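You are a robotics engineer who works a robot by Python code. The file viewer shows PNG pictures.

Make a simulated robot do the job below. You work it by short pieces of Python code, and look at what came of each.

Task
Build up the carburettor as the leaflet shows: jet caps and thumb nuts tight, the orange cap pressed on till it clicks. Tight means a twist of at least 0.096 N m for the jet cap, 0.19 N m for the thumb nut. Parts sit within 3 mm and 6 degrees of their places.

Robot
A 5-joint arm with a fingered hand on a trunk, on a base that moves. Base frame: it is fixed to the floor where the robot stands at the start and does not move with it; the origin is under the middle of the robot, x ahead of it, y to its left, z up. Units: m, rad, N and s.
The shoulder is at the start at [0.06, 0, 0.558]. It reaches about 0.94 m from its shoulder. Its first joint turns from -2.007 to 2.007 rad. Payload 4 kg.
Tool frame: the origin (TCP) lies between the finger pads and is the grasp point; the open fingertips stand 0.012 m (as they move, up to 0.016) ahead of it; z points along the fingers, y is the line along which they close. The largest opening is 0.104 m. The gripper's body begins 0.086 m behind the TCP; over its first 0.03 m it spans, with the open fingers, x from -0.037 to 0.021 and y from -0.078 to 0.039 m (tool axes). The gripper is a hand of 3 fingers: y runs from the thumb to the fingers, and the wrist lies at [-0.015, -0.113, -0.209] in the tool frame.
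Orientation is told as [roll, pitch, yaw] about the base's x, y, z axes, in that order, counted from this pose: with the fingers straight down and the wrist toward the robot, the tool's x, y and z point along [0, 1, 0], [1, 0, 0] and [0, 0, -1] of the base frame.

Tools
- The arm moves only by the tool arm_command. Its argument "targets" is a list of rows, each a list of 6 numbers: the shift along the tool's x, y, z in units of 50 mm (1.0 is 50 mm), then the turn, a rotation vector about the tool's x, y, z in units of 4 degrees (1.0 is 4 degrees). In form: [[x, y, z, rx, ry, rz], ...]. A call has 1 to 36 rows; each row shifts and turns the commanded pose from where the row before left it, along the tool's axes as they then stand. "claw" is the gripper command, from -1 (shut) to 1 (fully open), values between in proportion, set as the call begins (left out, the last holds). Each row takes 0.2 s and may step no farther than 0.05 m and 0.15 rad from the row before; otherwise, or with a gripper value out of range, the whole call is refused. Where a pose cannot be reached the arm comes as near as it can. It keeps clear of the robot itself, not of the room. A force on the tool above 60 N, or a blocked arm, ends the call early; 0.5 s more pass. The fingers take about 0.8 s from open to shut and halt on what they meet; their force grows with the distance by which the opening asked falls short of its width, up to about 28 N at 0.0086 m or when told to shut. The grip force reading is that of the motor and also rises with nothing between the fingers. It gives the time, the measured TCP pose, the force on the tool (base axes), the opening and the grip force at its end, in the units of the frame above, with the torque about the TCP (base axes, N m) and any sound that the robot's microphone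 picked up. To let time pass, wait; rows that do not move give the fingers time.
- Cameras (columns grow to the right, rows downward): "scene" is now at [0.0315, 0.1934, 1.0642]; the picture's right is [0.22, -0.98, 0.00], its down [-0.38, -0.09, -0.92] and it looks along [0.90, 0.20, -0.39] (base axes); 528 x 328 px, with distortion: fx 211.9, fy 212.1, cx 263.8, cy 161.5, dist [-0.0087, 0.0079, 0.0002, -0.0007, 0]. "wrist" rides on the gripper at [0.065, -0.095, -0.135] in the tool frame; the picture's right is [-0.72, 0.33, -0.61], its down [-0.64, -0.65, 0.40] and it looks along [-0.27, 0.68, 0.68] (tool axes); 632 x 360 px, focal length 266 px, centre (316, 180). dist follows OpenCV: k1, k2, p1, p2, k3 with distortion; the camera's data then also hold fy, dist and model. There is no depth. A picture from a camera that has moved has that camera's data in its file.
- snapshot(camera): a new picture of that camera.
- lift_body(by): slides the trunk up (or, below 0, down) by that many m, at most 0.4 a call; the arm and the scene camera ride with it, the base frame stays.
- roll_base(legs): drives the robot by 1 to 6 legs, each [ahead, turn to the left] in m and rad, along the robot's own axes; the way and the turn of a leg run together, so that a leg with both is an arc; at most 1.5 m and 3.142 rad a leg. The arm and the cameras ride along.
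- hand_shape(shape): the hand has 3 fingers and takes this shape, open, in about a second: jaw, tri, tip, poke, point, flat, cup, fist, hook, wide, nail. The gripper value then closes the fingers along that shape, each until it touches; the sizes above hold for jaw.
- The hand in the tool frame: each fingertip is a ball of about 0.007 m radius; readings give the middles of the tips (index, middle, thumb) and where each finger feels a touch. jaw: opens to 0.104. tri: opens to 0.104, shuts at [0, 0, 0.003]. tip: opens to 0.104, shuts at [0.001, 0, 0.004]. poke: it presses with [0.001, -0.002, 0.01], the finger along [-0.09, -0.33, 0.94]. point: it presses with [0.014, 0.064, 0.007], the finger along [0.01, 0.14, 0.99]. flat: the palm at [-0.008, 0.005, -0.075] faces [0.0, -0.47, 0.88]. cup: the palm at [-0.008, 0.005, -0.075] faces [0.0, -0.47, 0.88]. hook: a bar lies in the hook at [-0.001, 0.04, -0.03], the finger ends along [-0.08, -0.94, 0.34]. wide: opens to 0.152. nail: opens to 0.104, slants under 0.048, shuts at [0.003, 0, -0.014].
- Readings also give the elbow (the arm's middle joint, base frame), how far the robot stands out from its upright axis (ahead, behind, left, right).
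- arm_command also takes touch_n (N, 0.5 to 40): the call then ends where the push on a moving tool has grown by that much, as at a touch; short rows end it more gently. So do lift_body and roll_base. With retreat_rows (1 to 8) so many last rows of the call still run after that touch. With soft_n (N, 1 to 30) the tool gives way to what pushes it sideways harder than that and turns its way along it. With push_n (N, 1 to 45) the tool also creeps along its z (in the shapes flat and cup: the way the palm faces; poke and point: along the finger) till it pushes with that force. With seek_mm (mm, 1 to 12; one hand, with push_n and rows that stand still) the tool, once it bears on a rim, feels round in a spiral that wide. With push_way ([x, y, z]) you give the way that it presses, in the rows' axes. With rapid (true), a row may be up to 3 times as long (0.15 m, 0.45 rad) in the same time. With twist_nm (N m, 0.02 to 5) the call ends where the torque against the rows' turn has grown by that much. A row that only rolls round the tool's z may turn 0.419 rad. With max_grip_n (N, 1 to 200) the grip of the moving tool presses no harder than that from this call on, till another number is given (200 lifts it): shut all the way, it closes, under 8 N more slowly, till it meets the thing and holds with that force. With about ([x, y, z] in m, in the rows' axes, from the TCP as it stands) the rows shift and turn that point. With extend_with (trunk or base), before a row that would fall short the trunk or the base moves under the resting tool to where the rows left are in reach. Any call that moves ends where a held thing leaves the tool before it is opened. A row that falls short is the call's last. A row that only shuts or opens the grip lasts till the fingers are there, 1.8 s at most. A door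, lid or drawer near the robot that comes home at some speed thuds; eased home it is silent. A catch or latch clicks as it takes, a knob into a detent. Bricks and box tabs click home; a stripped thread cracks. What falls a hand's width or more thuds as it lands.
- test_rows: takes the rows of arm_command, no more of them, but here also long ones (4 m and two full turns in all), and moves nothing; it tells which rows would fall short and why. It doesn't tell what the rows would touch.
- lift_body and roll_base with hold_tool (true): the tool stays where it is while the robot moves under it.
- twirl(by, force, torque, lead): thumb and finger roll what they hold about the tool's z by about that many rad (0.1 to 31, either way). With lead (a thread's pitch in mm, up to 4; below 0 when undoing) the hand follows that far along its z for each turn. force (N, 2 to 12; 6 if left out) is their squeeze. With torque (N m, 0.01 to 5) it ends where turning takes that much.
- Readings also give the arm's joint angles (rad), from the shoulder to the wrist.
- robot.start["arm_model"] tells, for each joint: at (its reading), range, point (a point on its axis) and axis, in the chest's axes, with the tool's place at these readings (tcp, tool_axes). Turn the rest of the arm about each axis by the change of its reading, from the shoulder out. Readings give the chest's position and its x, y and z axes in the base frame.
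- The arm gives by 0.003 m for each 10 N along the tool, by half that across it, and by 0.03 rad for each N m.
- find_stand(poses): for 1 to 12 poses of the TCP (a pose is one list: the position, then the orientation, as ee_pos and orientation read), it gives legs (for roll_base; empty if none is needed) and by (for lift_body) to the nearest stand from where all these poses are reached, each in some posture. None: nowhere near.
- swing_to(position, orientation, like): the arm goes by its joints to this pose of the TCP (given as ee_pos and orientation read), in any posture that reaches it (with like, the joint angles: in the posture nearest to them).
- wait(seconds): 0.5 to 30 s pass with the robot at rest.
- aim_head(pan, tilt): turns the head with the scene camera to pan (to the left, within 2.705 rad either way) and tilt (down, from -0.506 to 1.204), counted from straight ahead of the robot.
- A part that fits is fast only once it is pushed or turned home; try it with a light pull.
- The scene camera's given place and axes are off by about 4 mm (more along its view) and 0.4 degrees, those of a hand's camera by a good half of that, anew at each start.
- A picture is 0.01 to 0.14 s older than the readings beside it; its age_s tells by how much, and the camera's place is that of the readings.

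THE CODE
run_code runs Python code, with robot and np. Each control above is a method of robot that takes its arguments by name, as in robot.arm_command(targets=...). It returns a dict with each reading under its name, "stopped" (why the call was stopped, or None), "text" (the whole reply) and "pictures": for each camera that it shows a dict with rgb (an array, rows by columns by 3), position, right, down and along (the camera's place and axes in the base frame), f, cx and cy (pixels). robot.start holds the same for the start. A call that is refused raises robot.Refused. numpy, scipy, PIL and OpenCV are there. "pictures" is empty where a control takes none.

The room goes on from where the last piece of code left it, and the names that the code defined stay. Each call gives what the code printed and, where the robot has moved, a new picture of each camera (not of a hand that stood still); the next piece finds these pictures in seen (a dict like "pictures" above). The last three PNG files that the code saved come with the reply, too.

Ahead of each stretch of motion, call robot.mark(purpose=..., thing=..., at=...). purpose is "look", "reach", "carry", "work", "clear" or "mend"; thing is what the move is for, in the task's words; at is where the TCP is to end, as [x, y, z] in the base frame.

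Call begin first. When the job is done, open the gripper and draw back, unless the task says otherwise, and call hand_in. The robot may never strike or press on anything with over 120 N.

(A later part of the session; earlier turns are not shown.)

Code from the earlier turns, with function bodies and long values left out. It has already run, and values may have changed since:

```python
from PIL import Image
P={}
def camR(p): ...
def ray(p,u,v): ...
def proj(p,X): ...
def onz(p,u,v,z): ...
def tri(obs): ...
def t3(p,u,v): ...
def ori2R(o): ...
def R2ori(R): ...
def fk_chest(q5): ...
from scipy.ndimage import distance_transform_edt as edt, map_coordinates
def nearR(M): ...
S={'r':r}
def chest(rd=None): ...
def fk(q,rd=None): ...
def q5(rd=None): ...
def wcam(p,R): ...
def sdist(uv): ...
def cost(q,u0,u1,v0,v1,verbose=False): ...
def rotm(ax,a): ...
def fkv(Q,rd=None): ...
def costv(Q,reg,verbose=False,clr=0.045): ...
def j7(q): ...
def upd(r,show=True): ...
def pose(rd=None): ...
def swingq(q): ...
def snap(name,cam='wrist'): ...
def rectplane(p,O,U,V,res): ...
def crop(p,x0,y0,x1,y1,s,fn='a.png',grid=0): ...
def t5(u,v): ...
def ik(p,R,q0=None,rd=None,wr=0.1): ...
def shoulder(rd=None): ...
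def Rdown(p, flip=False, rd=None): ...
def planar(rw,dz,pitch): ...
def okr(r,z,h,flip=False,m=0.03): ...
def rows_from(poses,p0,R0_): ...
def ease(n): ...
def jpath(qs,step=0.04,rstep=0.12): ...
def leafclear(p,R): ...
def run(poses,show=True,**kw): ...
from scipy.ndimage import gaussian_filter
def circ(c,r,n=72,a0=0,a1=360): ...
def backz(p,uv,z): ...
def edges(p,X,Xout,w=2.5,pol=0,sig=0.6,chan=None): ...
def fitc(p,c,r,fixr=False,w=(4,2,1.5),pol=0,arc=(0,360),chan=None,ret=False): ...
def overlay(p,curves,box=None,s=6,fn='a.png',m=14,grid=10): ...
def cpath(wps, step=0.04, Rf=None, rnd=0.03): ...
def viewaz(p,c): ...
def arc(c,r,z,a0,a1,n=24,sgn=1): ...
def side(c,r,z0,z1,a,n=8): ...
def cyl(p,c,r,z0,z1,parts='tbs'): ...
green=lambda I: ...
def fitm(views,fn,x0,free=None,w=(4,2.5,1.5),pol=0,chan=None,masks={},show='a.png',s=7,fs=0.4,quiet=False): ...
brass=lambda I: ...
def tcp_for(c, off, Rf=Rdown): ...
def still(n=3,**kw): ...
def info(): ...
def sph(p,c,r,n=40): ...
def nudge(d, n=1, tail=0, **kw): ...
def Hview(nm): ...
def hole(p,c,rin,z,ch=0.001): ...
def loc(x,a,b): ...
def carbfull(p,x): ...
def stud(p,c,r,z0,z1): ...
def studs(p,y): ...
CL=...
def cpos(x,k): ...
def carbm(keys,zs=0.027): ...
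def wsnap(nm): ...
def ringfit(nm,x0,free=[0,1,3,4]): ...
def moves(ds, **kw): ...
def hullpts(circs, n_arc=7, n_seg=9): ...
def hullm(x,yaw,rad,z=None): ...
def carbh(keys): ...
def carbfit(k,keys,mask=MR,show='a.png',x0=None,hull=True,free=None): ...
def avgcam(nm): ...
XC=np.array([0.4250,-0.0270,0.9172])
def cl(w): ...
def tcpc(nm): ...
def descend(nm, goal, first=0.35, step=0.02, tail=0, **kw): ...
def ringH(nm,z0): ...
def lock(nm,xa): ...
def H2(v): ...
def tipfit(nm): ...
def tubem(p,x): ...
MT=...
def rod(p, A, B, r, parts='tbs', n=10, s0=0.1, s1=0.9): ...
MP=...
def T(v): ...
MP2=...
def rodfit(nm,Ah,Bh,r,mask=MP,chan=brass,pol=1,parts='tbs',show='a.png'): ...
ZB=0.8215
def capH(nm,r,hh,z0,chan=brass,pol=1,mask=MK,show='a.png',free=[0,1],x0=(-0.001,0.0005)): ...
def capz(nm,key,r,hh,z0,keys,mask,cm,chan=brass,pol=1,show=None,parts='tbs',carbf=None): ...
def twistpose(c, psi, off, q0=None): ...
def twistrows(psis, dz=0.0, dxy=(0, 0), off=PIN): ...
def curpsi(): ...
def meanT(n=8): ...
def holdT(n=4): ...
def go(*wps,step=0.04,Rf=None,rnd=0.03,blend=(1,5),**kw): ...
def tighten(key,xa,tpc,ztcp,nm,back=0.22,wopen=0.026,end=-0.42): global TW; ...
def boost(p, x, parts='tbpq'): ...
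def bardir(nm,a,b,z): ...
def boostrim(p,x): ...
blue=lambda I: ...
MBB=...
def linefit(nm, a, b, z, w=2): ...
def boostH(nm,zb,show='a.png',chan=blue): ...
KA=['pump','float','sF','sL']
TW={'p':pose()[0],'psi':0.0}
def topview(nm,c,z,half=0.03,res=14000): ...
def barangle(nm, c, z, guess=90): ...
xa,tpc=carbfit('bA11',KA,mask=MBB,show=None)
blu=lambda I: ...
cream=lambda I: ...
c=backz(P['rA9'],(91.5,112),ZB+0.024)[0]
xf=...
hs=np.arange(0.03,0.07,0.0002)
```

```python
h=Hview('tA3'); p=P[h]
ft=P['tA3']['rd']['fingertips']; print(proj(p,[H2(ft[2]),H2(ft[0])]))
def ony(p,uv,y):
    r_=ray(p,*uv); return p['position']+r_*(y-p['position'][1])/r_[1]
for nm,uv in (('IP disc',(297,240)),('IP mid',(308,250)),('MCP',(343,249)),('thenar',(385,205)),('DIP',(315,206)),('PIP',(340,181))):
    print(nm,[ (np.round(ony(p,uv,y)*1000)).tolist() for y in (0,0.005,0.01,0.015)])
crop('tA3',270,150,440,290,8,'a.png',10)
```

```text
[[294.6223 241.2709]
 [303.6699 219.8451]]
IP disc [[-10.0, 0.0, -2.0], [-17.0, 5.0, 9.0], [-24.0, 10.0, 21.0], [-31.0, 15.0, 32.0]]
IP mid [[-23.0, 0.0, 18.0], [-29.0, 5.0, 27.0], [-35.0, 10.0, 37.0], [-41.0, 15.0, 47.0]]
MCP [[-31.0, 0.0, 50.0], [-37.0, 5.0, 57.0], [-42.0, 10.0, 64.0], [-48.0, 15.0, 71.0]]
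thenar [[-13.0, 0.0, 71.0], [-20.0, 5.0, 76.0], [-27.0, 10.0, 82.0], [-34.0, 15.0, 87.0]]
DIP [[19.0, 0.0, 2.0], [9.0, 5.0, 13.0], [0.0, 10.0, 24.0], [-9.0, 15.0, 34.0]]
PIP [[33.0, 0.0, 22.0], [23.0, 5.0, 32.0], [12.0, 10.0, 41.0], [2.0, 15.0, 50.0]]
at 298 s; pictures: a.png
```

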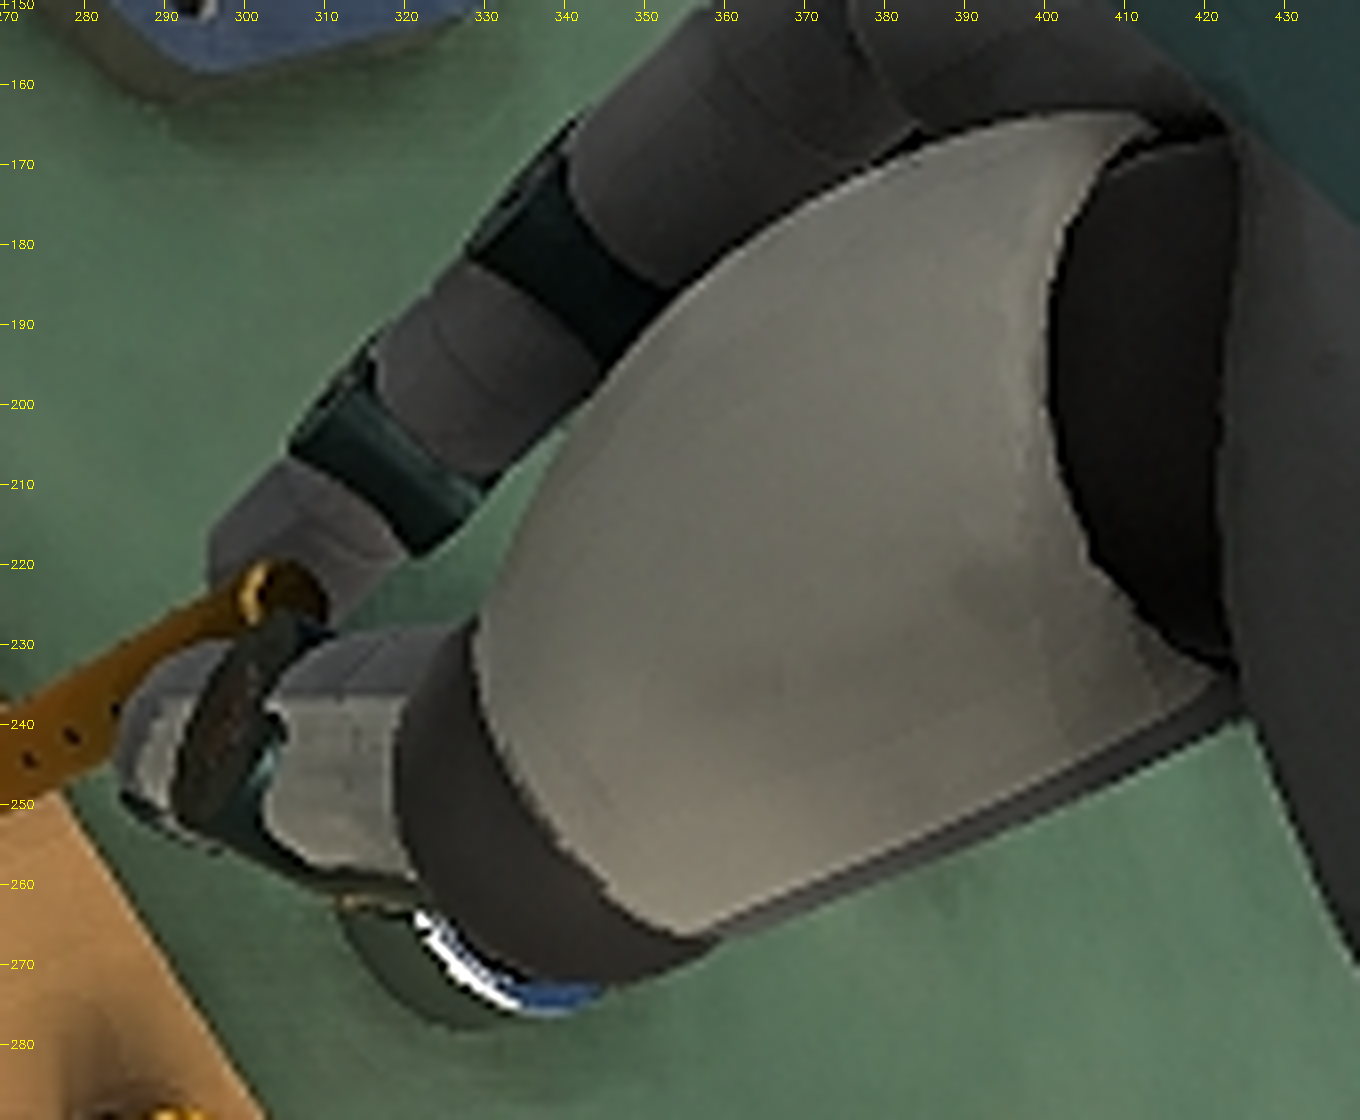

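```python
robot.mark(purpose='clear',thing='booster venturi',at=[0.428,-0.07,0.99])
still(1,claw=cl(0.026))
PP=np.array([0.609,0.415,ZB+0.0544])
robot.mark(purpose='reach',thing='pump plunger',at=[PP[0],PP[1],PP[2]-0.002])
go(pose()[0]+[0.002,0,0.06],[0.5,0.15,0.99],PP+[0,0,0.08],PP+[0,0,0.03],rnd=0.04); wsnap('pA0')
xp=fitm(['pA0'],lambda p,x:cyl(p,x[:2],0.0082,ZB+.0005,ZB+0.0252,'tbs'),PP[:2],chan=blu,pol=-1,w=(4,2,1.2),s=12,masks={'pA0':MT})
```

```text
t 298.4 pos [0.4246, -0.0753, 0.9296] ori [0.0, -0.003, -0.225] F [-0.1, 0.5, -0.1] T [-0.03, 0.04, -0.01] w 0.0254 g 0.0 stop None
t 302.2 pos [0.6105, 0.4158, 0.907] ori [-0.001, -0.002, 0.599] F [-0.3, 0.2, -0.6] T [0.01, -0.03, 0.04] w 0.0255 g 0.0 stop None
   err [1.5 0.8 1.1] [ 0.0003 -0.0022 -0.0004]
fit [608.6 414.6] med 0.08 n 62
at 302 s; pictures: scene, wrist, a.png
```

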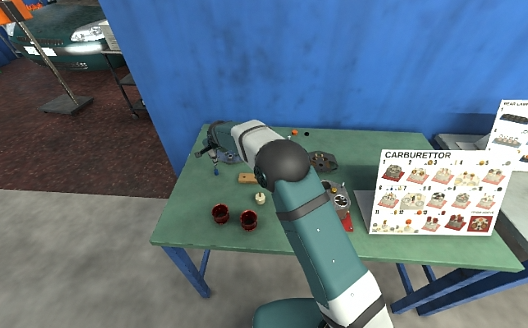

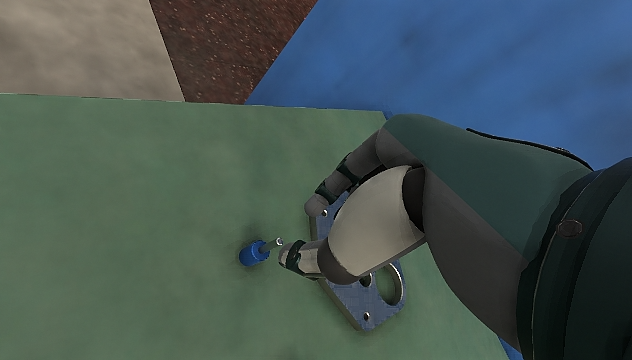

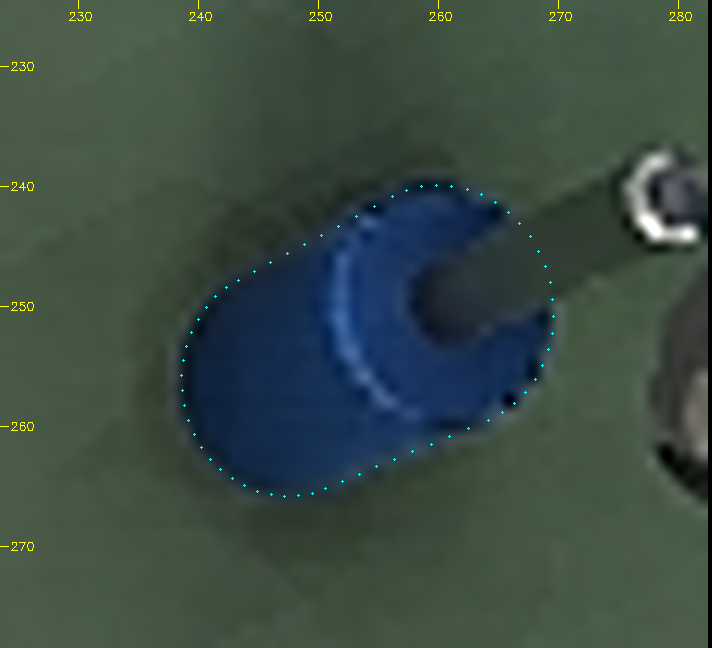

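```python
hs=np.arange(0.03,0.07,0.0002); hr=hs[np.argmin([np.linalg.norm(proj(P['pA0'],[xp[0],xp[1],ZB+h_])[0]-(279.6,241)) for h_ in hs])]; print(hr)
g=tcp_for([xp[0],xp[1],ZB+0.0544-0.0065],[0.0008,-0.001,0.0037])
descend('pA0',g,first=0.5,step=0.015); wsnap('pA1')
zb=ZB+0.0005-tcpc('pA1')[2]; h=Hview('pA1')
x=fitm([h],lambda p,x:cyl(p,x[:2],0.0082,zb,zb+0.0247,'tbs'),[-0.001,0.0008],chan=blu,pol=-1,w=(4,2,1.2),s=12,masks={h:MT},show=None)
crop('pA1',250,195,330,270,10,'a.png',10)
```

```text
0.05459999999999985
t 303.4 pos [0.6083, 0.4149, 0.8727] ori [-0.001, -0.004, 0.599] F [0.3, -0.3, 0.2] T [0.0, 0.0, 0.01] w 0.0255 g 0.1 stop None
fit [-1.2  0.2] med 0.16 n 50
at 303 s; pictures: scene, wrist, a.png
```

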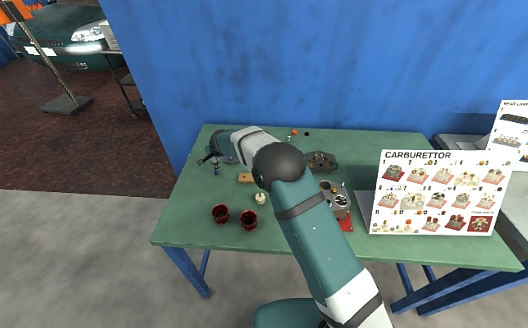

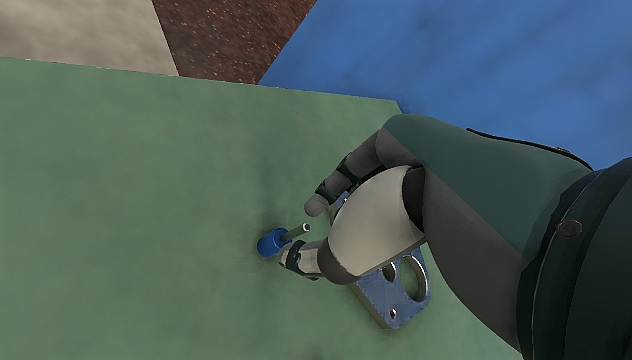

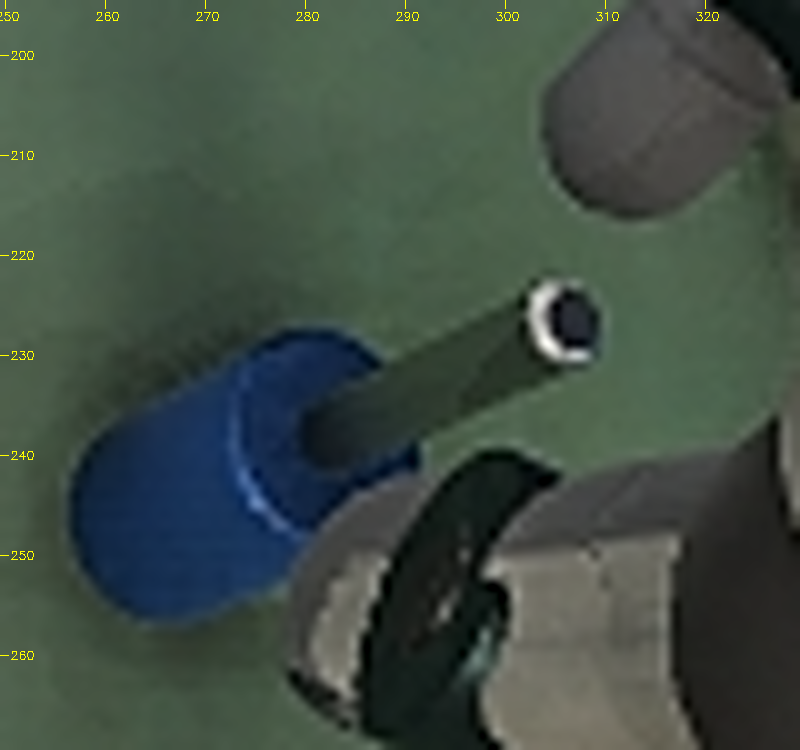

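```python
still(1,claw=-1,max_grip_n=7); info(); wsnap('pA2')
robot.mark(purpose='carry',thing='pump plunger',at=[0.422,-0.027,0.941])
p0=pose()[0]; go(p0+[0,0,0.04],step=0.02); wsnap('pA3')
def plH(nm,show=None):
    h=Hview(nm); x=fitm([h],lambda p,x:rod(p,[x[0],x[1],zb+0.0247],[x[2],x[3],zb],0.0082),[-0.001,0.0005,-0.001,0.0005],chan=blu,pol=-1,w=(4,2,1.2),s=12,masks={h:MP},show=show); return np.array([x[2],x[3],zb])
plH('pA2'); Ph=plH('pA3')
Image.fromarray(np.hstack([crop(k,250,195,330,270,7,None,10) for k in('pA1','pA2','pA3')])).save('a.png')
```

```text
t 304.7 pos [0.6084, 0.4149, 0.8727] ori [-0.001, -0.004, 0.599] F [-0.3, 0.3, 0.3] T [0.0, -0.02, -0.01] w 0.0001 g 6.9 stop None
mean force: [-0.4, -0.2, 0.08]
shape: tip
fingertips: [[0.0009, 0.0087, 0.0052], [-0.0089, -0.0043, -0.0495], [0.0, -0.0078, 0.0027]]
touch: [[0.0005, 0.0029, 0.0039], -, [0.0013, -0.0031, 0.004]]
t 306.0 pos [0.6091, 0.4152, 0.9138] ori [0.0, 0.002, 0.597] F [-0.4, 0.1, -0.3] T [-0.01, 0.0, -0.03] w 0.0001 g 3.0 stop None
   err [0.7 0.3 1.1] [-0.0011  0.0017 -0.0027]
fit [-0.7  0.2 -1.2 -0.1] med 0.1 n 43
fit [-1.5  0.3 -2.6  0. ] med 0.16 n 44
at 306 s; pictures: scene, wrist, a.png
```

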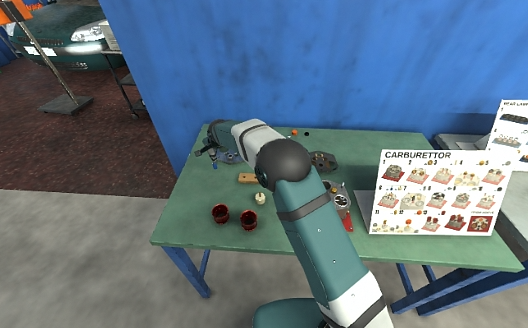

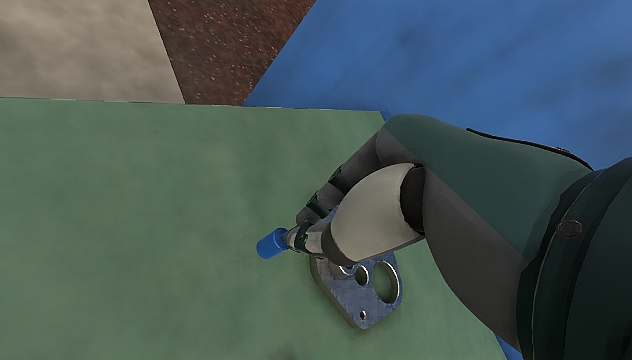

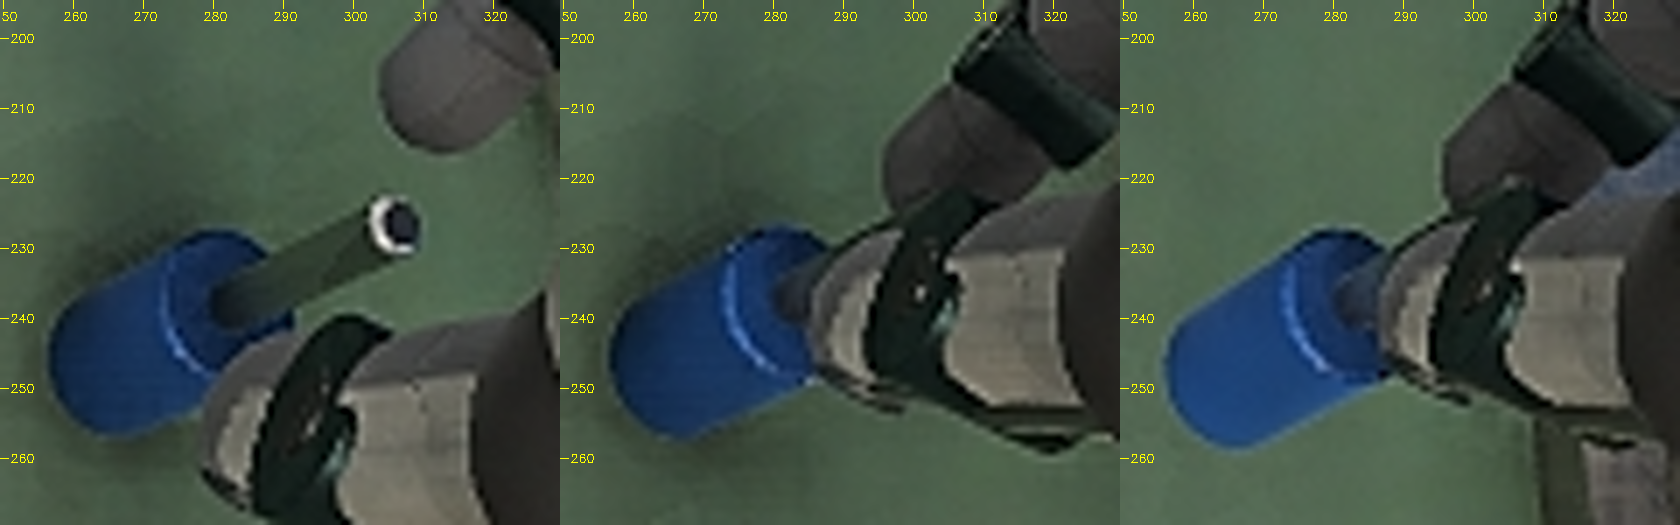

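```python
j=cpos(XC,'pump'); t=tcp_for([j[0],j[1],XC[2]+0.007],T(Ph)); p0=pose()[0]
go(p0+[0,0,0.08],[0.48,0.12,1.02],t+[0,0,0.045],t+[0,0,0.01],t,rnd=0.035,max_grip_n=10); info(); wsnap('pA4')
MPP=[(254,246),(260,234),(278,225),(294,219),(295,208),(306,196),(330,170),(385,112),(632,160),(632,360),(440,360),(430,245),(350,272),(320,262),(295,255),(285,253),(268,261),(258,258)]
KP=['pump','float','sF','sL']
xa,tpc=carbfit('pA4',KP,mask=MPP,show='b.png')
Ph=plH('pA4','a.png')
tp,tR=pose(); d=np.r_[cpos(xa,'pump'),xa[2]]-(tpc+tR@T(Ph)); print(d*1000)
```

```text
t 309.7 pos [0.4264, -0.0271, 0.9718] ori [-0.002, 0.004, -0.104] F [0.6, -0.5, -0.2] T [-0.01, -0.03, 0.04] w 0.0001 g 4.6 stop None
   err [ 2.7926  0.1577 -3.522 ] [-0.0016  0.0042  0.0051]
shape: tip
fingertips: [[0.0009, 0.0087, 0.0052], [-0.0081, -0.0018, -0.058], [0.002, -0.0084, 0.0034]]
touch: [[0.0019, 0.0033, 0.0046], -, [0.0022, -0.0026, 0.0035]]
fit [425.9 -26.9 917.1] med 0.19 n 180
pA4 true TCP [425.5482 -27.2012 972.3847] read [426.4 -27.1 971.8]
fit [-1.   2.2 -2.2  1.7] med 0.18 n 44
[-2.2944 -1.5723 -4.0687]
at 310 s; pictures: scene, wrist, b.png, a.png
```

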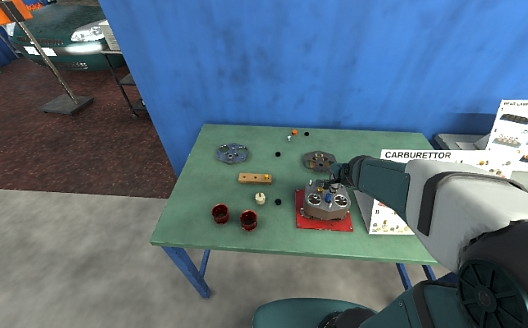

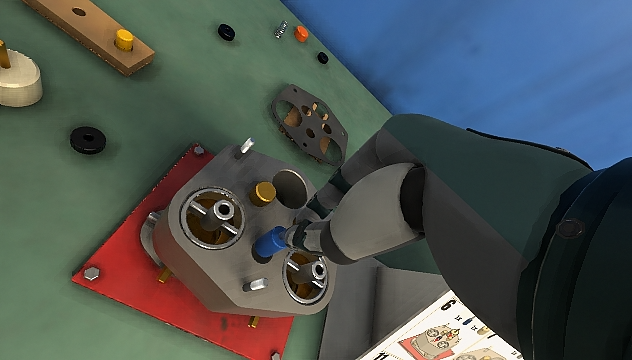

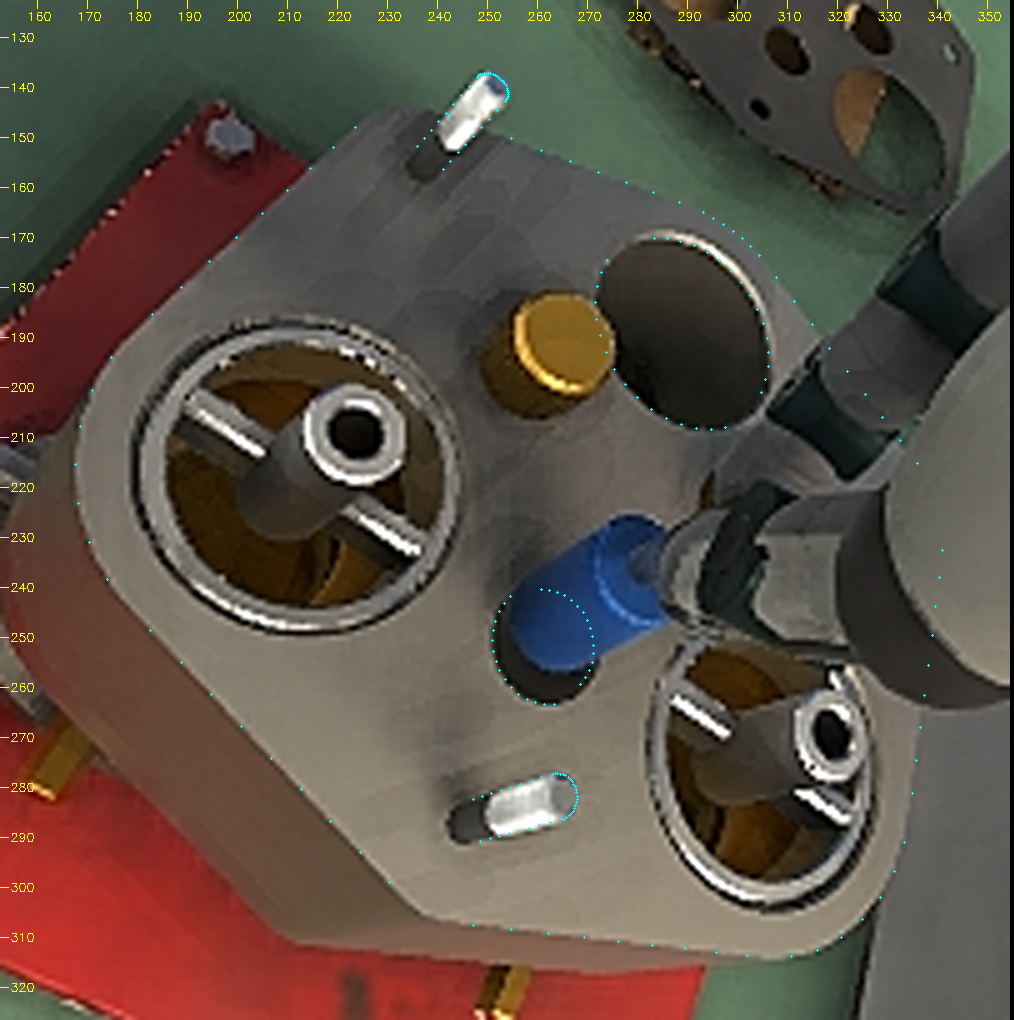

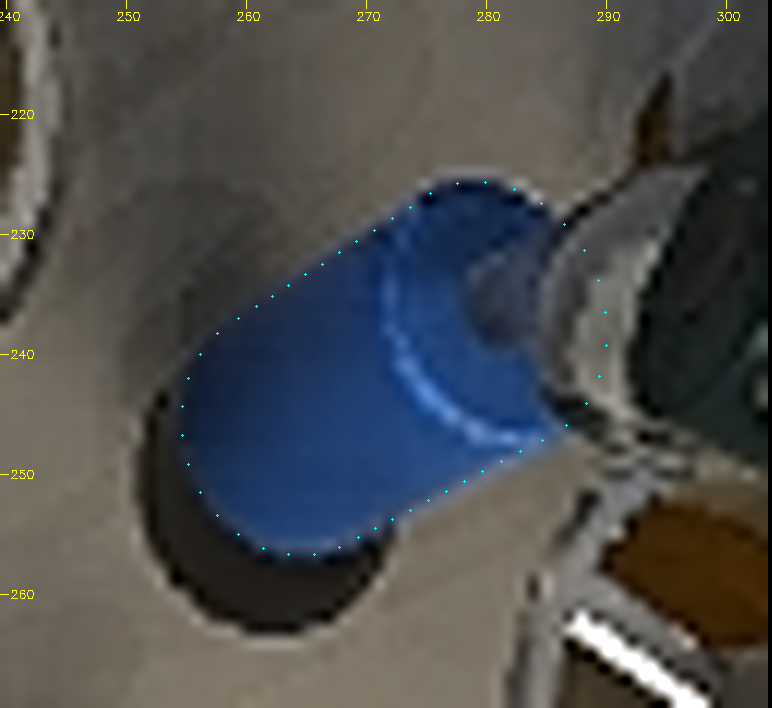

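```python
moves([[d[0],d[1],0],[0,0,-0.002],[0,0,-0.003],[0,0,-0.003]]+[[-0.0003,-0.0001,-0.004]]*6,touch_n=2); info(); wsnap('pA5')
xa,tpc=carbfit('pA5',['float','sF','sL'],mask=MPP,show=None); print((np.r_[cpos(xa,'pump'),xa[2]]-tpc)*1000)
crop('pA5',240,190,345,290,10,'a.png',10)
```

```text
t 312.1 pos [0.4206, -0.0308, 0.9411] ori [-0.002, 0.006, -0.111] F [-1.0, 0.1, 0.6] T [0.0, 0.01, 0.01] w 0.0001 g 4.5 stop None
shape: tip
fingertips: [[0.0015, 0.0067, 0.0049], [-0.0076, -0.0025, -0.0563], [0.0014, -0.0088, 0.0043]]
touch: [[0.002, 0.0025, 0.0043], -, [0.0021, -0.0022, 0.0037]]
fit [424.7 -27.8 916.9] med 0.18 n 137
pA5 true TCP [420.5539 -29.5028 941.9112] read [420.6 -30.8 941.1]
[  0.4466   2.564  -24.7112]
at 312 s; pictures: scene, wrist, a.png
```

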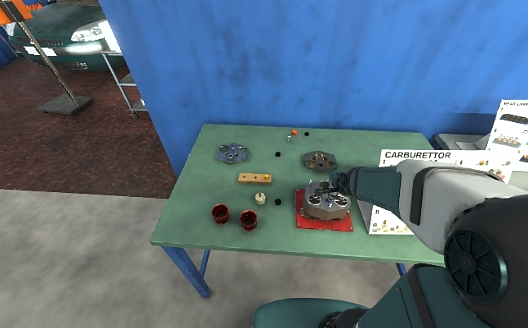

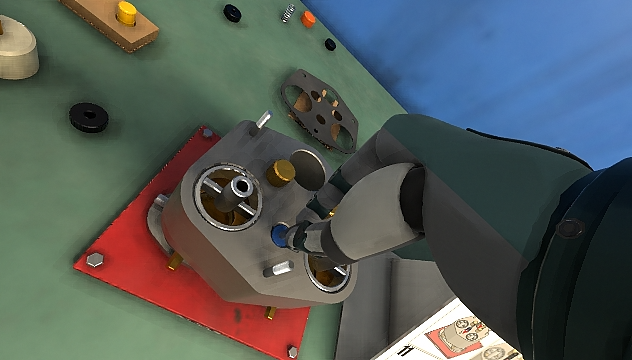

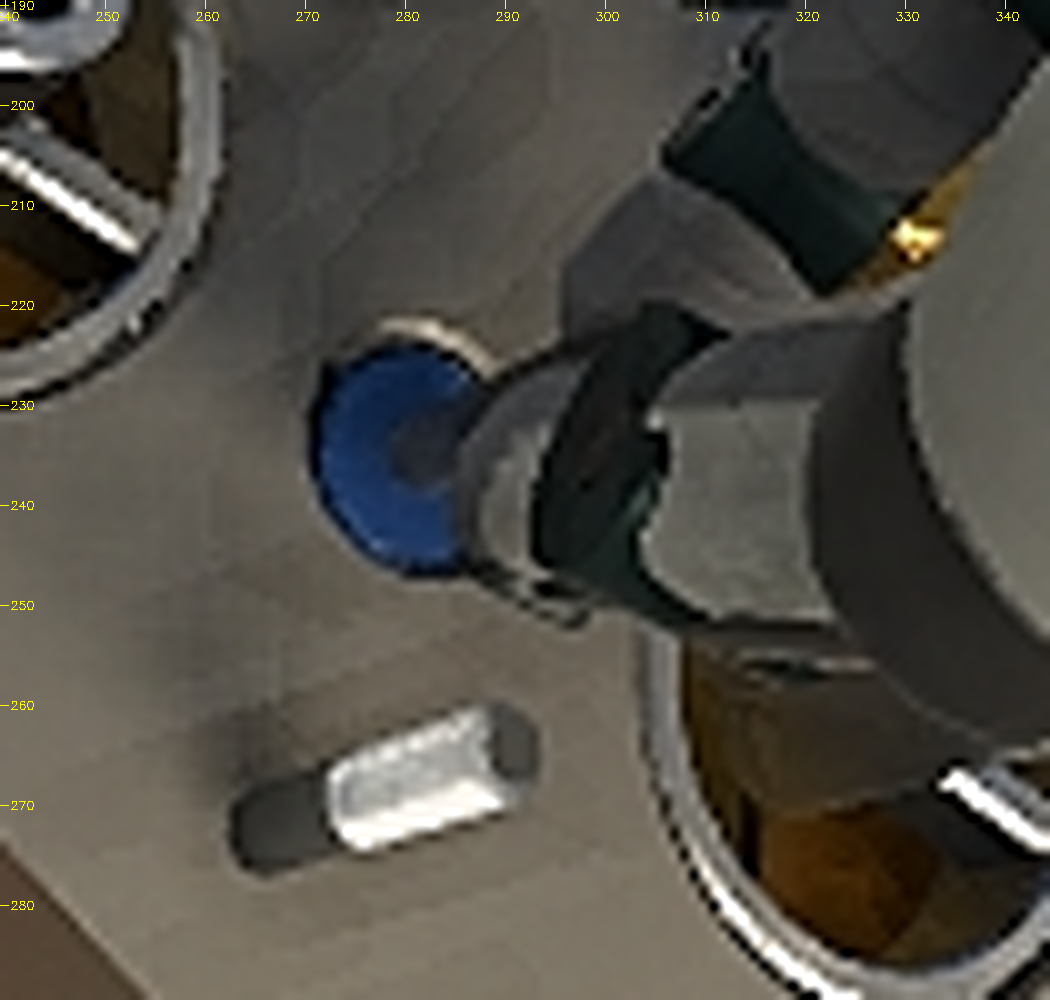

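```python
moves([[0,0,-0.003]]*2,touch_n=2)
robot.mark(purpose='clear',thing='pump plunger',at=[0.425,-0.03,0.99])
still(1,claw=cl(0.011)); info()
go(pose()[0]+[0.002,0,0.035],[0.435,-0.025,0.995],step=0.025); wsnap('pA6')
xa,tpc=carbfit('pA6',KP,mask=MP2,show=None); lock('pA6',xa)
c=proj(P['pA6'],np.r_[cpos(XC,'pump'),XC[2]])[0].astype(int); crop('pA6',c[0]-30,c[1]-30,c[0]+30,c[1]+30,14,'a.png',10)
```

```text
t 313.0 pos [0.421, -0.0296, 0.9367] ori [-0.002, 0.004, -0.111] F [-0.1, -0.5, 0.5] T [-0.02, 0.0, 0.01] w 0.0001 g 4.8 stop None
t 314.3 pos [0.421, -0.0296, 0.9367] ori [-0.002, 0.004, -0.111] F [-0.8, 0.1, 0.0] T [-0.01, 0.03, -0.01] w 0.0103 g 0.1 stop None
mean force: [-0.02, 0.0, -0.1]
shape: tip
fingertips: [[0.0011, 0.0128, 0.0038], [-0.0093, -0.0027, -0.0506], [-0.0005, -0.0131, 0.003]]
t 315.6 pos [0.4331, -0.026, 0.9948] ori [-0.001, 0.003, -0.102] F [-0.2, 0.2, 0.8] T [-0.03, 0.01, -0.01] w 0.0102 g 0.2 stop None
   err [-1.9 -1.  -0.2] [-0.0007  0.0031 -0.0018]
fit [424.5 -27.1 918.2] med 0.17 n 197
pA6 true TCP [433.7619 -26.464  993.9027] read [433.1 -26.  994.8]
at 316 s; pictures: scene, wrist, a.png
```

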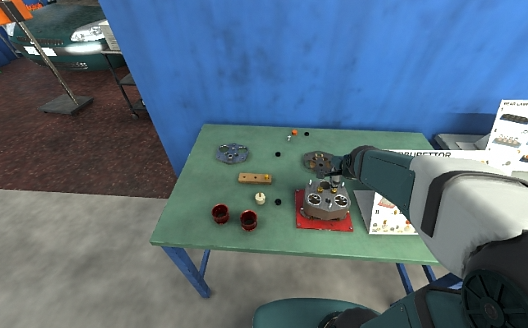

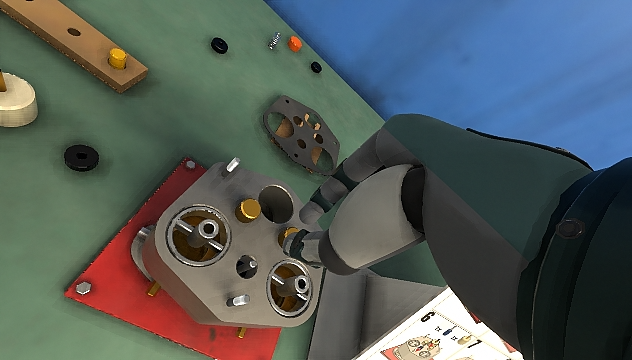

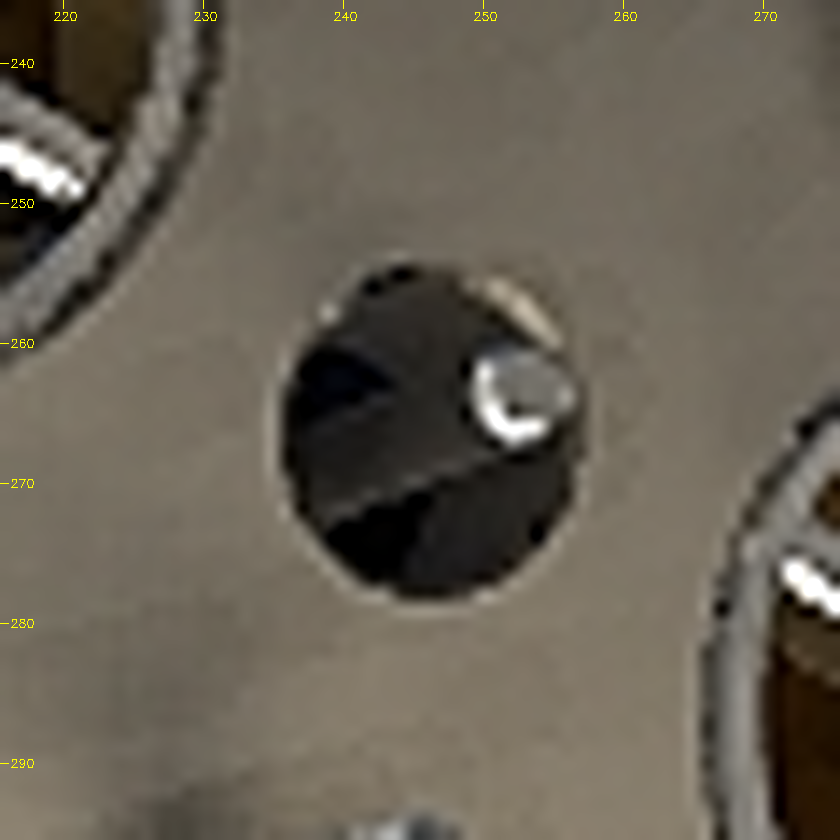

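```python
def height(nm,c,uv,z0=-0.06,z1=0.08):
    hs=np.arange(z0,z1,0.0001); e=np.linalg.norm(proj(P[nm],np.c_[np.tile(c,(len(hs),1)),XC[2]+hs])-uv,axis=1); return round(hs[e.argmin()],4),round(e.min(),2)
print('rod top',height('pA6',cpos(XC,'pump'),(253,263.7)))
for nm,k in(('rB3','pump'),('c1','pump'),('c1','float'),('tB6','float')):
    b=cpos(XC,k); az=viewaz(P[nm],b)[0]; I=gaussian_filter(P[nm]['rgb'].astype(float).mean(2),.5); zs=np.arange(-0.002,-0.07,-0.001)
    uv=proj(P[nm],[np.r_[b-CL[k][2]*np.array([np.cos(np.radians(az)),np.sin(np.radians(az))]),XC[2]+z] for z in zs]); print(nm,k,map_coordinates(I,[uv[:,1],uv[:,0]],order=1).round().astype(int)[::2])
FF=np.array([0.4765,0.2128,ZB+0.0528])
robot.mark(purpose='reach',thing='float',at=[FF[0],FF[1],FF[2]-0.002])
go(FF+[0,-0.03,0.11],FF+[0,0,0.06],FF+[0,0,0.03],rnd=0.04,claw=cl(0.026)); wsnap('fA0')
xf=fitm(['fA0'],lambda p,x:cyl(p,x[:2],0.0192,ZB+.0005,ZB+0.0268,'tbs'),FF[:2],chan=cream,pol=-1,w=(4,2,1.2),s=10,masks={'fA0':MT})
```

```text
rod top (np.float64(0.0111), np.float64(0.02))
rB3 pump [33 24 25 24 23 22 22 22 23 24 26 27 28 30 30 32 31 38 85 89 80 83 84 83 82 81 80 80 81 80 79 78 79 79]
c1 pump [ 49  29  31  33  32  32  31  30  30  30  30  31  31  33  34  34  35  35  33  33  24  12  10  10   8  14  37  83 116 115 113 112 111 111]
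c1 float [51 46 48 47 46 45 43 42 40 38 35 33 30 27 24 22 20 21 22 20 15 12 11 14 17 15 12 10  8  8  8  8  8  7]
tB6 float [42 45 45 45 43 42 39 36 35 33 32 30 28 26 24 22 21 22 21 18 13  6  6  7  6  8  8  8  8  7  7  7  9  8]
t 317.8 pos [0.4793, 0.2123, 0.9042] ori [-0.003, -0.005, 0.415] F [-0.5, 0.1, 0.3] T [0.0, -0.01, -0.02] w 0.0242 g 0.1 stop None
   err [ 2.8 -0.5 -0.1] [-0.0007 -0.0058  0.0026]
fit [476.4 211.8] med 0.16 n 58
at 318 s; pictures: scene, wrist, a.png
```

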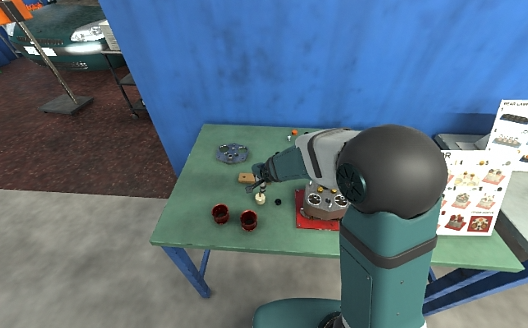

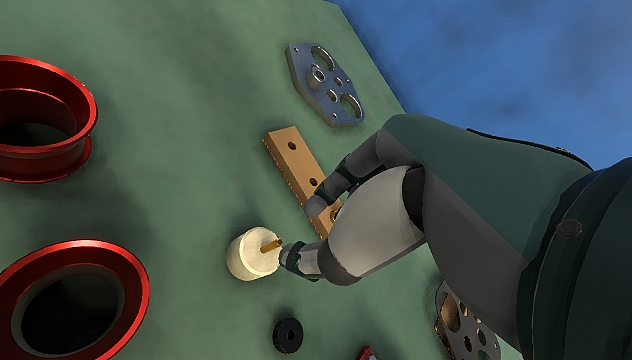

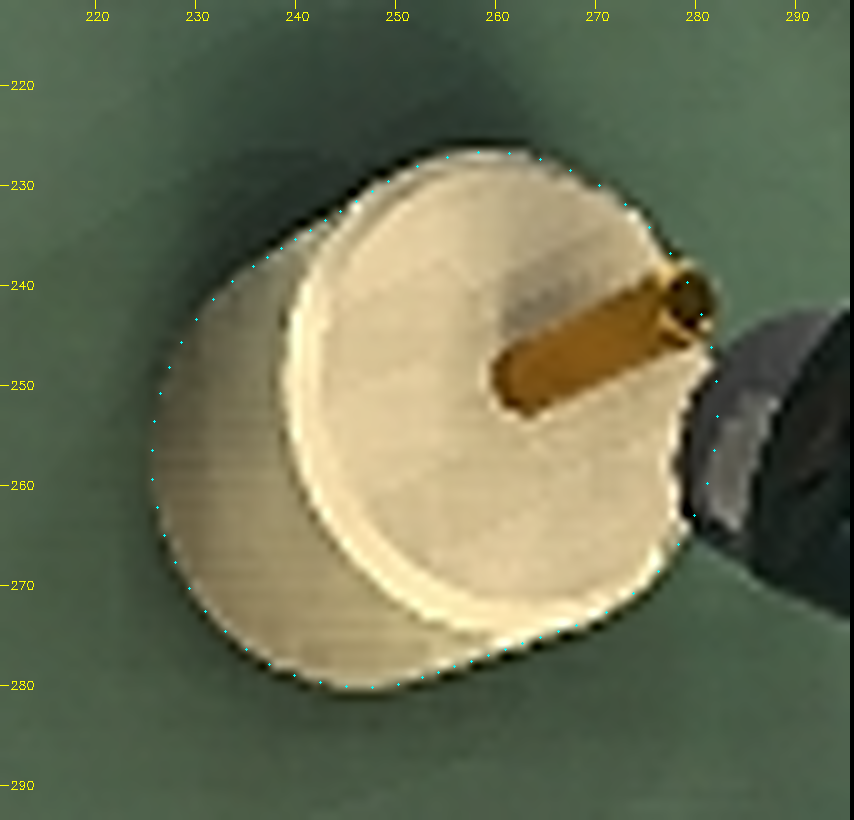

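```python
g=tcp_for([xf[0],xf[1],ZB+0.0528-0.007],[0.001,-0.0003,0.0037])
descend('fA0',g,first=0.5,step=0.015); wsnap('fA1')
zb=ZB+0.0005-tcpc('fA1')[2]
def flH(nm,show=None,mask=MP):
    h=Hview(nm); x=fitm([h],lambda p,x:rod(p,[x[0],x[1],zb+0.0263],[x[2],x[3],zb],0.0192),[-0.001,0.0005,-0.001,0.0005],chan=cream,pol=-1,w=(4,2,1.2),s=10,masks={h:mask},show=show); return np.array([x[2],x[3],zb])
flH('fA1',mask=MT)
still(1,claw=-1,max_grip_n=7); info(); wsnap('fA2')
robot.mark(purpose='carry',thing='float',at=[0.49,-0.028,0.93])
p0=pose()[0]; go(p0+[0,0,0.04],step=0.02); wsnap('fA3'); flH('fA2'); Fh=flH('fA3')
Image.fromarray(np.hstack([crop(k,235,195,325,280,6,None,10) for k in('fA1','fA2','fA3')])).save('a.png')
```

```text
t 319.1 pos [0.4775, 0.2123, 0.8718] ori [-0.002, -0.01, 0.414] F [-0.4, 0.0, 0.1] T [0.0, 0.04, -0.04] w 0.0242 g 0.0 stop None
fit [-0.3  1.2 -0.5  1. ] med 0.08 n 38
t 320.4 pos [0.4774, 0.2123, 0.8718] ori [-0.002, -0.01, 0.414] F [0.8, 0.1, -1.1] T [-0.01, 0.0, -0.01] w 0.0014 g 6.6 stop None
mean force: [-0.03, 0.16, -0.05]
shape: tip
fingertips: [[0.0012, 0.0059, 0.0041], [-0.0093, -0.003, -0.0495], [0.0, -0.0113, 0.0027]]
touch: [[0.0019, 0.001, 0.0034], -, [0.0017, -0.0051, 0.0034]]
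t 321.6 pos [0.4759, 0.2112, 0.9116] ori [0.002, -0.002, 0.406] F [-0.2, 0.5, -0.2] T [0.01, 0.02, -0.01] w 0.0001 g 6.8 stop None
   err [-1.5 -1.1 -0.2] [ 0.0026 -0.001  -0.0049]
fit [-0.9  1.1 -1.1  1.2] med 0.18 n 45
fit [-3.2  2.1 -3.5  1.3] med 0.25 n 46
at 322 s; pictures: scene, wrist, a.png
```

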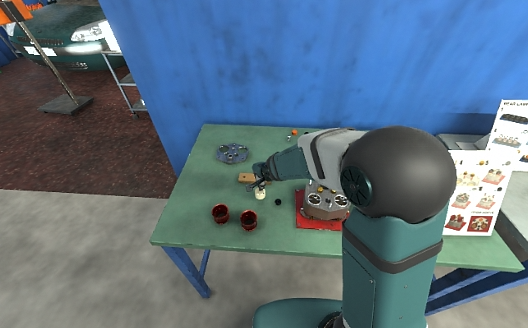

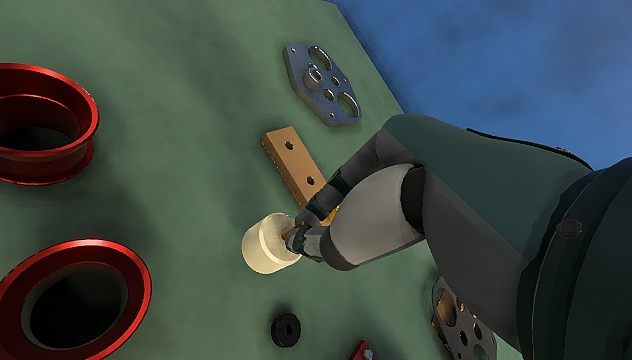

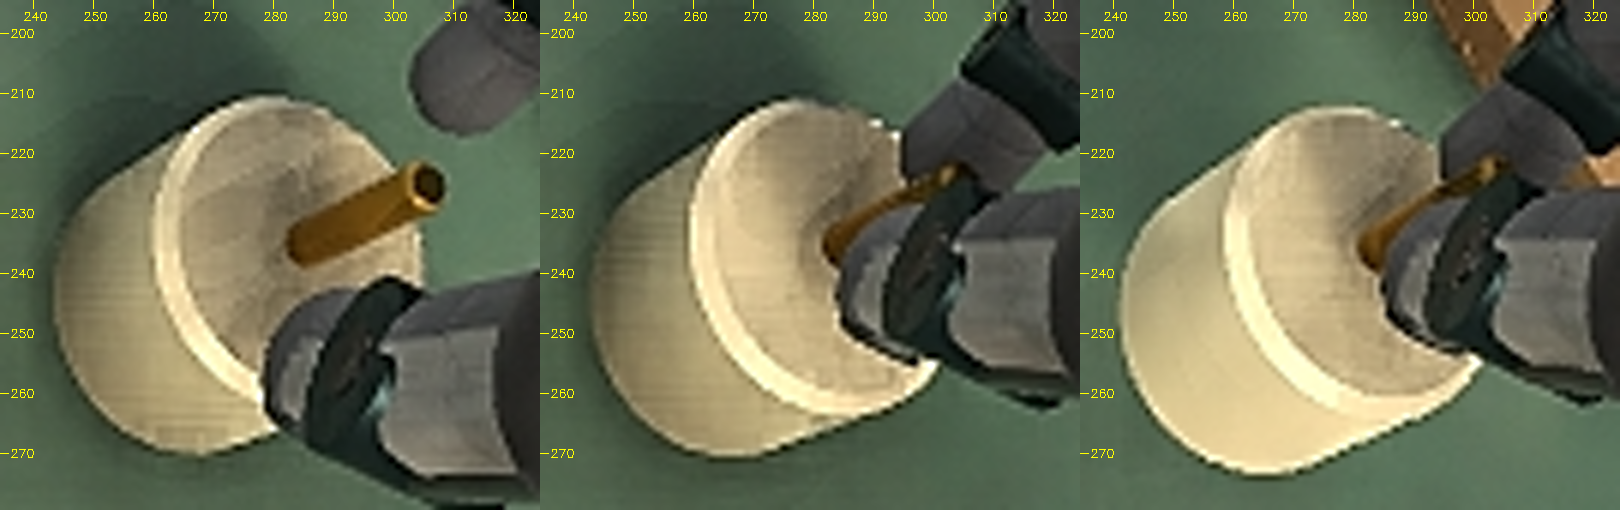

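```python
def tcyl(p,A,B,r,parts='tbs',n=16):
    A=np.array(A,float);B=np.array(B,float); ax=(A-B)/np.linalg.norm(A-B); v=p['position']-B; v=v-(v@ax)*ax; d=np.linalg.norm(v); e1=v/d; e2=np.cross(ax,e1); h=np.arccos(min(1,r/d)); out=[]
    def ring(C,a0,a1):
        t=np.linspace(a0,a1,n); u=np.cos(t)[:,None]*e1+np.sin(t)[:,None]*e2; return C+r*u,C+(r+.001)*u
    if 't' in parts: out.append(ring(A,h,2*np.pi-h))
    if 'n' in parts: out.append(ring(A,-h,h))
    if 'b' in parts: out.append(ring(B,-h,h))
    if 's' in parts:
        for sg in(-1,1):
            u=np.cos(h)*e1+sg*np.sin(h)*e2; X=B+np.linspace(.1,.9,8)[:,None]*(A-B); out.append((X+r*u,X+(r+.001)*u))
    return out
def hang(nm,r,Lt,Lb,x0,chan,pol,mask,show=None,free=None,pz=-0.0037):
    # a body hanging from the pinch point; x: pinch x,y, bottom x,y
    h=Hview(nm)
    def AB(x):
        Q=np.array([x[0],x[1],pz]); dx=x[2:4]-x[:2]; u=np.r_[dx,-np.sqrt(Lb**2-dx@dx)]/Lb; return Q+u*Lt,Q+u*Lb
    x=fitm([h],lambda p,x:tcyl(p,*AB(x),r),x0,free=free,chan=chan,pol=pol,w=(4,2,1.2),s=10,masks={h:mask},show=show); return AB(x)[1],x
Lb=-zb-0.0037
for k in('fA2','fA3'): Fh,xx=hang(k,0.0192,Lb-0.0263,Lb,[-0.001,0.0015,-0.003,0.001],cream,-1,MP)
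j=cpos(XC,'float'); t=tcp_for([j[0],j[1],XC[2]+0.009],T(Fh)); p0=pose()[0]
go(p0+[0,0,0.1],[0.49,0.08,1.025],t+[0,0,0.05],t+[0,0,0.01],t,rnd=0.035); info(); wsnap('fA4')
MF=[(238,246),(244,226),(264,211),(285,208),(295,208),(306,196),(330,170),(385,112),(632,160),(632,360),(440,360),(430,245),(350,275),(320,266),(300,260),(275,276),(250,273)]
xa,tpc=carbfit('fA4',['float','pump','sL','sR'],mask=MF,show='b.png')
Fh,xx=hang('fA4',0.0192,Lb-0.0263,Lb,xx,cream,-1,MP,'a.png')
tp,tR=pose(); d=np.r_[cpos(xa,'float'),xa[2]]-(tpc+tR@T(Fh)); print(d*1000)
```

```text
fit [ 0.4  0.2 -1.4  1.3] med 0.14 n 43
fit [ 1.8  0.5 -4.9  1.9] med 0.25 n 45
t 324.3 pos [0.4981, -0.03, 0.9783] ori [-0.004, 0.006, -0.093] F [-1.1, 0.5, -0.7] T [0.03, 0.01, 0.01] w 0.0013 g 2.7 stop None
   err [3.4582 0.3583 2.1103] [-0.0034  0.0064  0.0059]
shape: tip
fingertips: [[0.0012, 0.0059, 0.0041], [-0.0089, -0.0032, -0.0569], [0.0006, -0.0102, 0.0029]]
touch: [[0.0029, 0.0012, 0.0048], -, [0.002, -0.0039, 0.0031]]
fit [424.5 -26.8 918.9] med 0.34 n 130
fA4 true TCP [498.3237 -29.6984 976.2507] read [498.1 -30.  978.3]
fit [ 0.6  1.1 -4.3  2.6] med 0.2 n 45
[-4.0017 -1.137  -8.8557]
at 324 s; pictures: scene, wrist, b.png, a.png
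```

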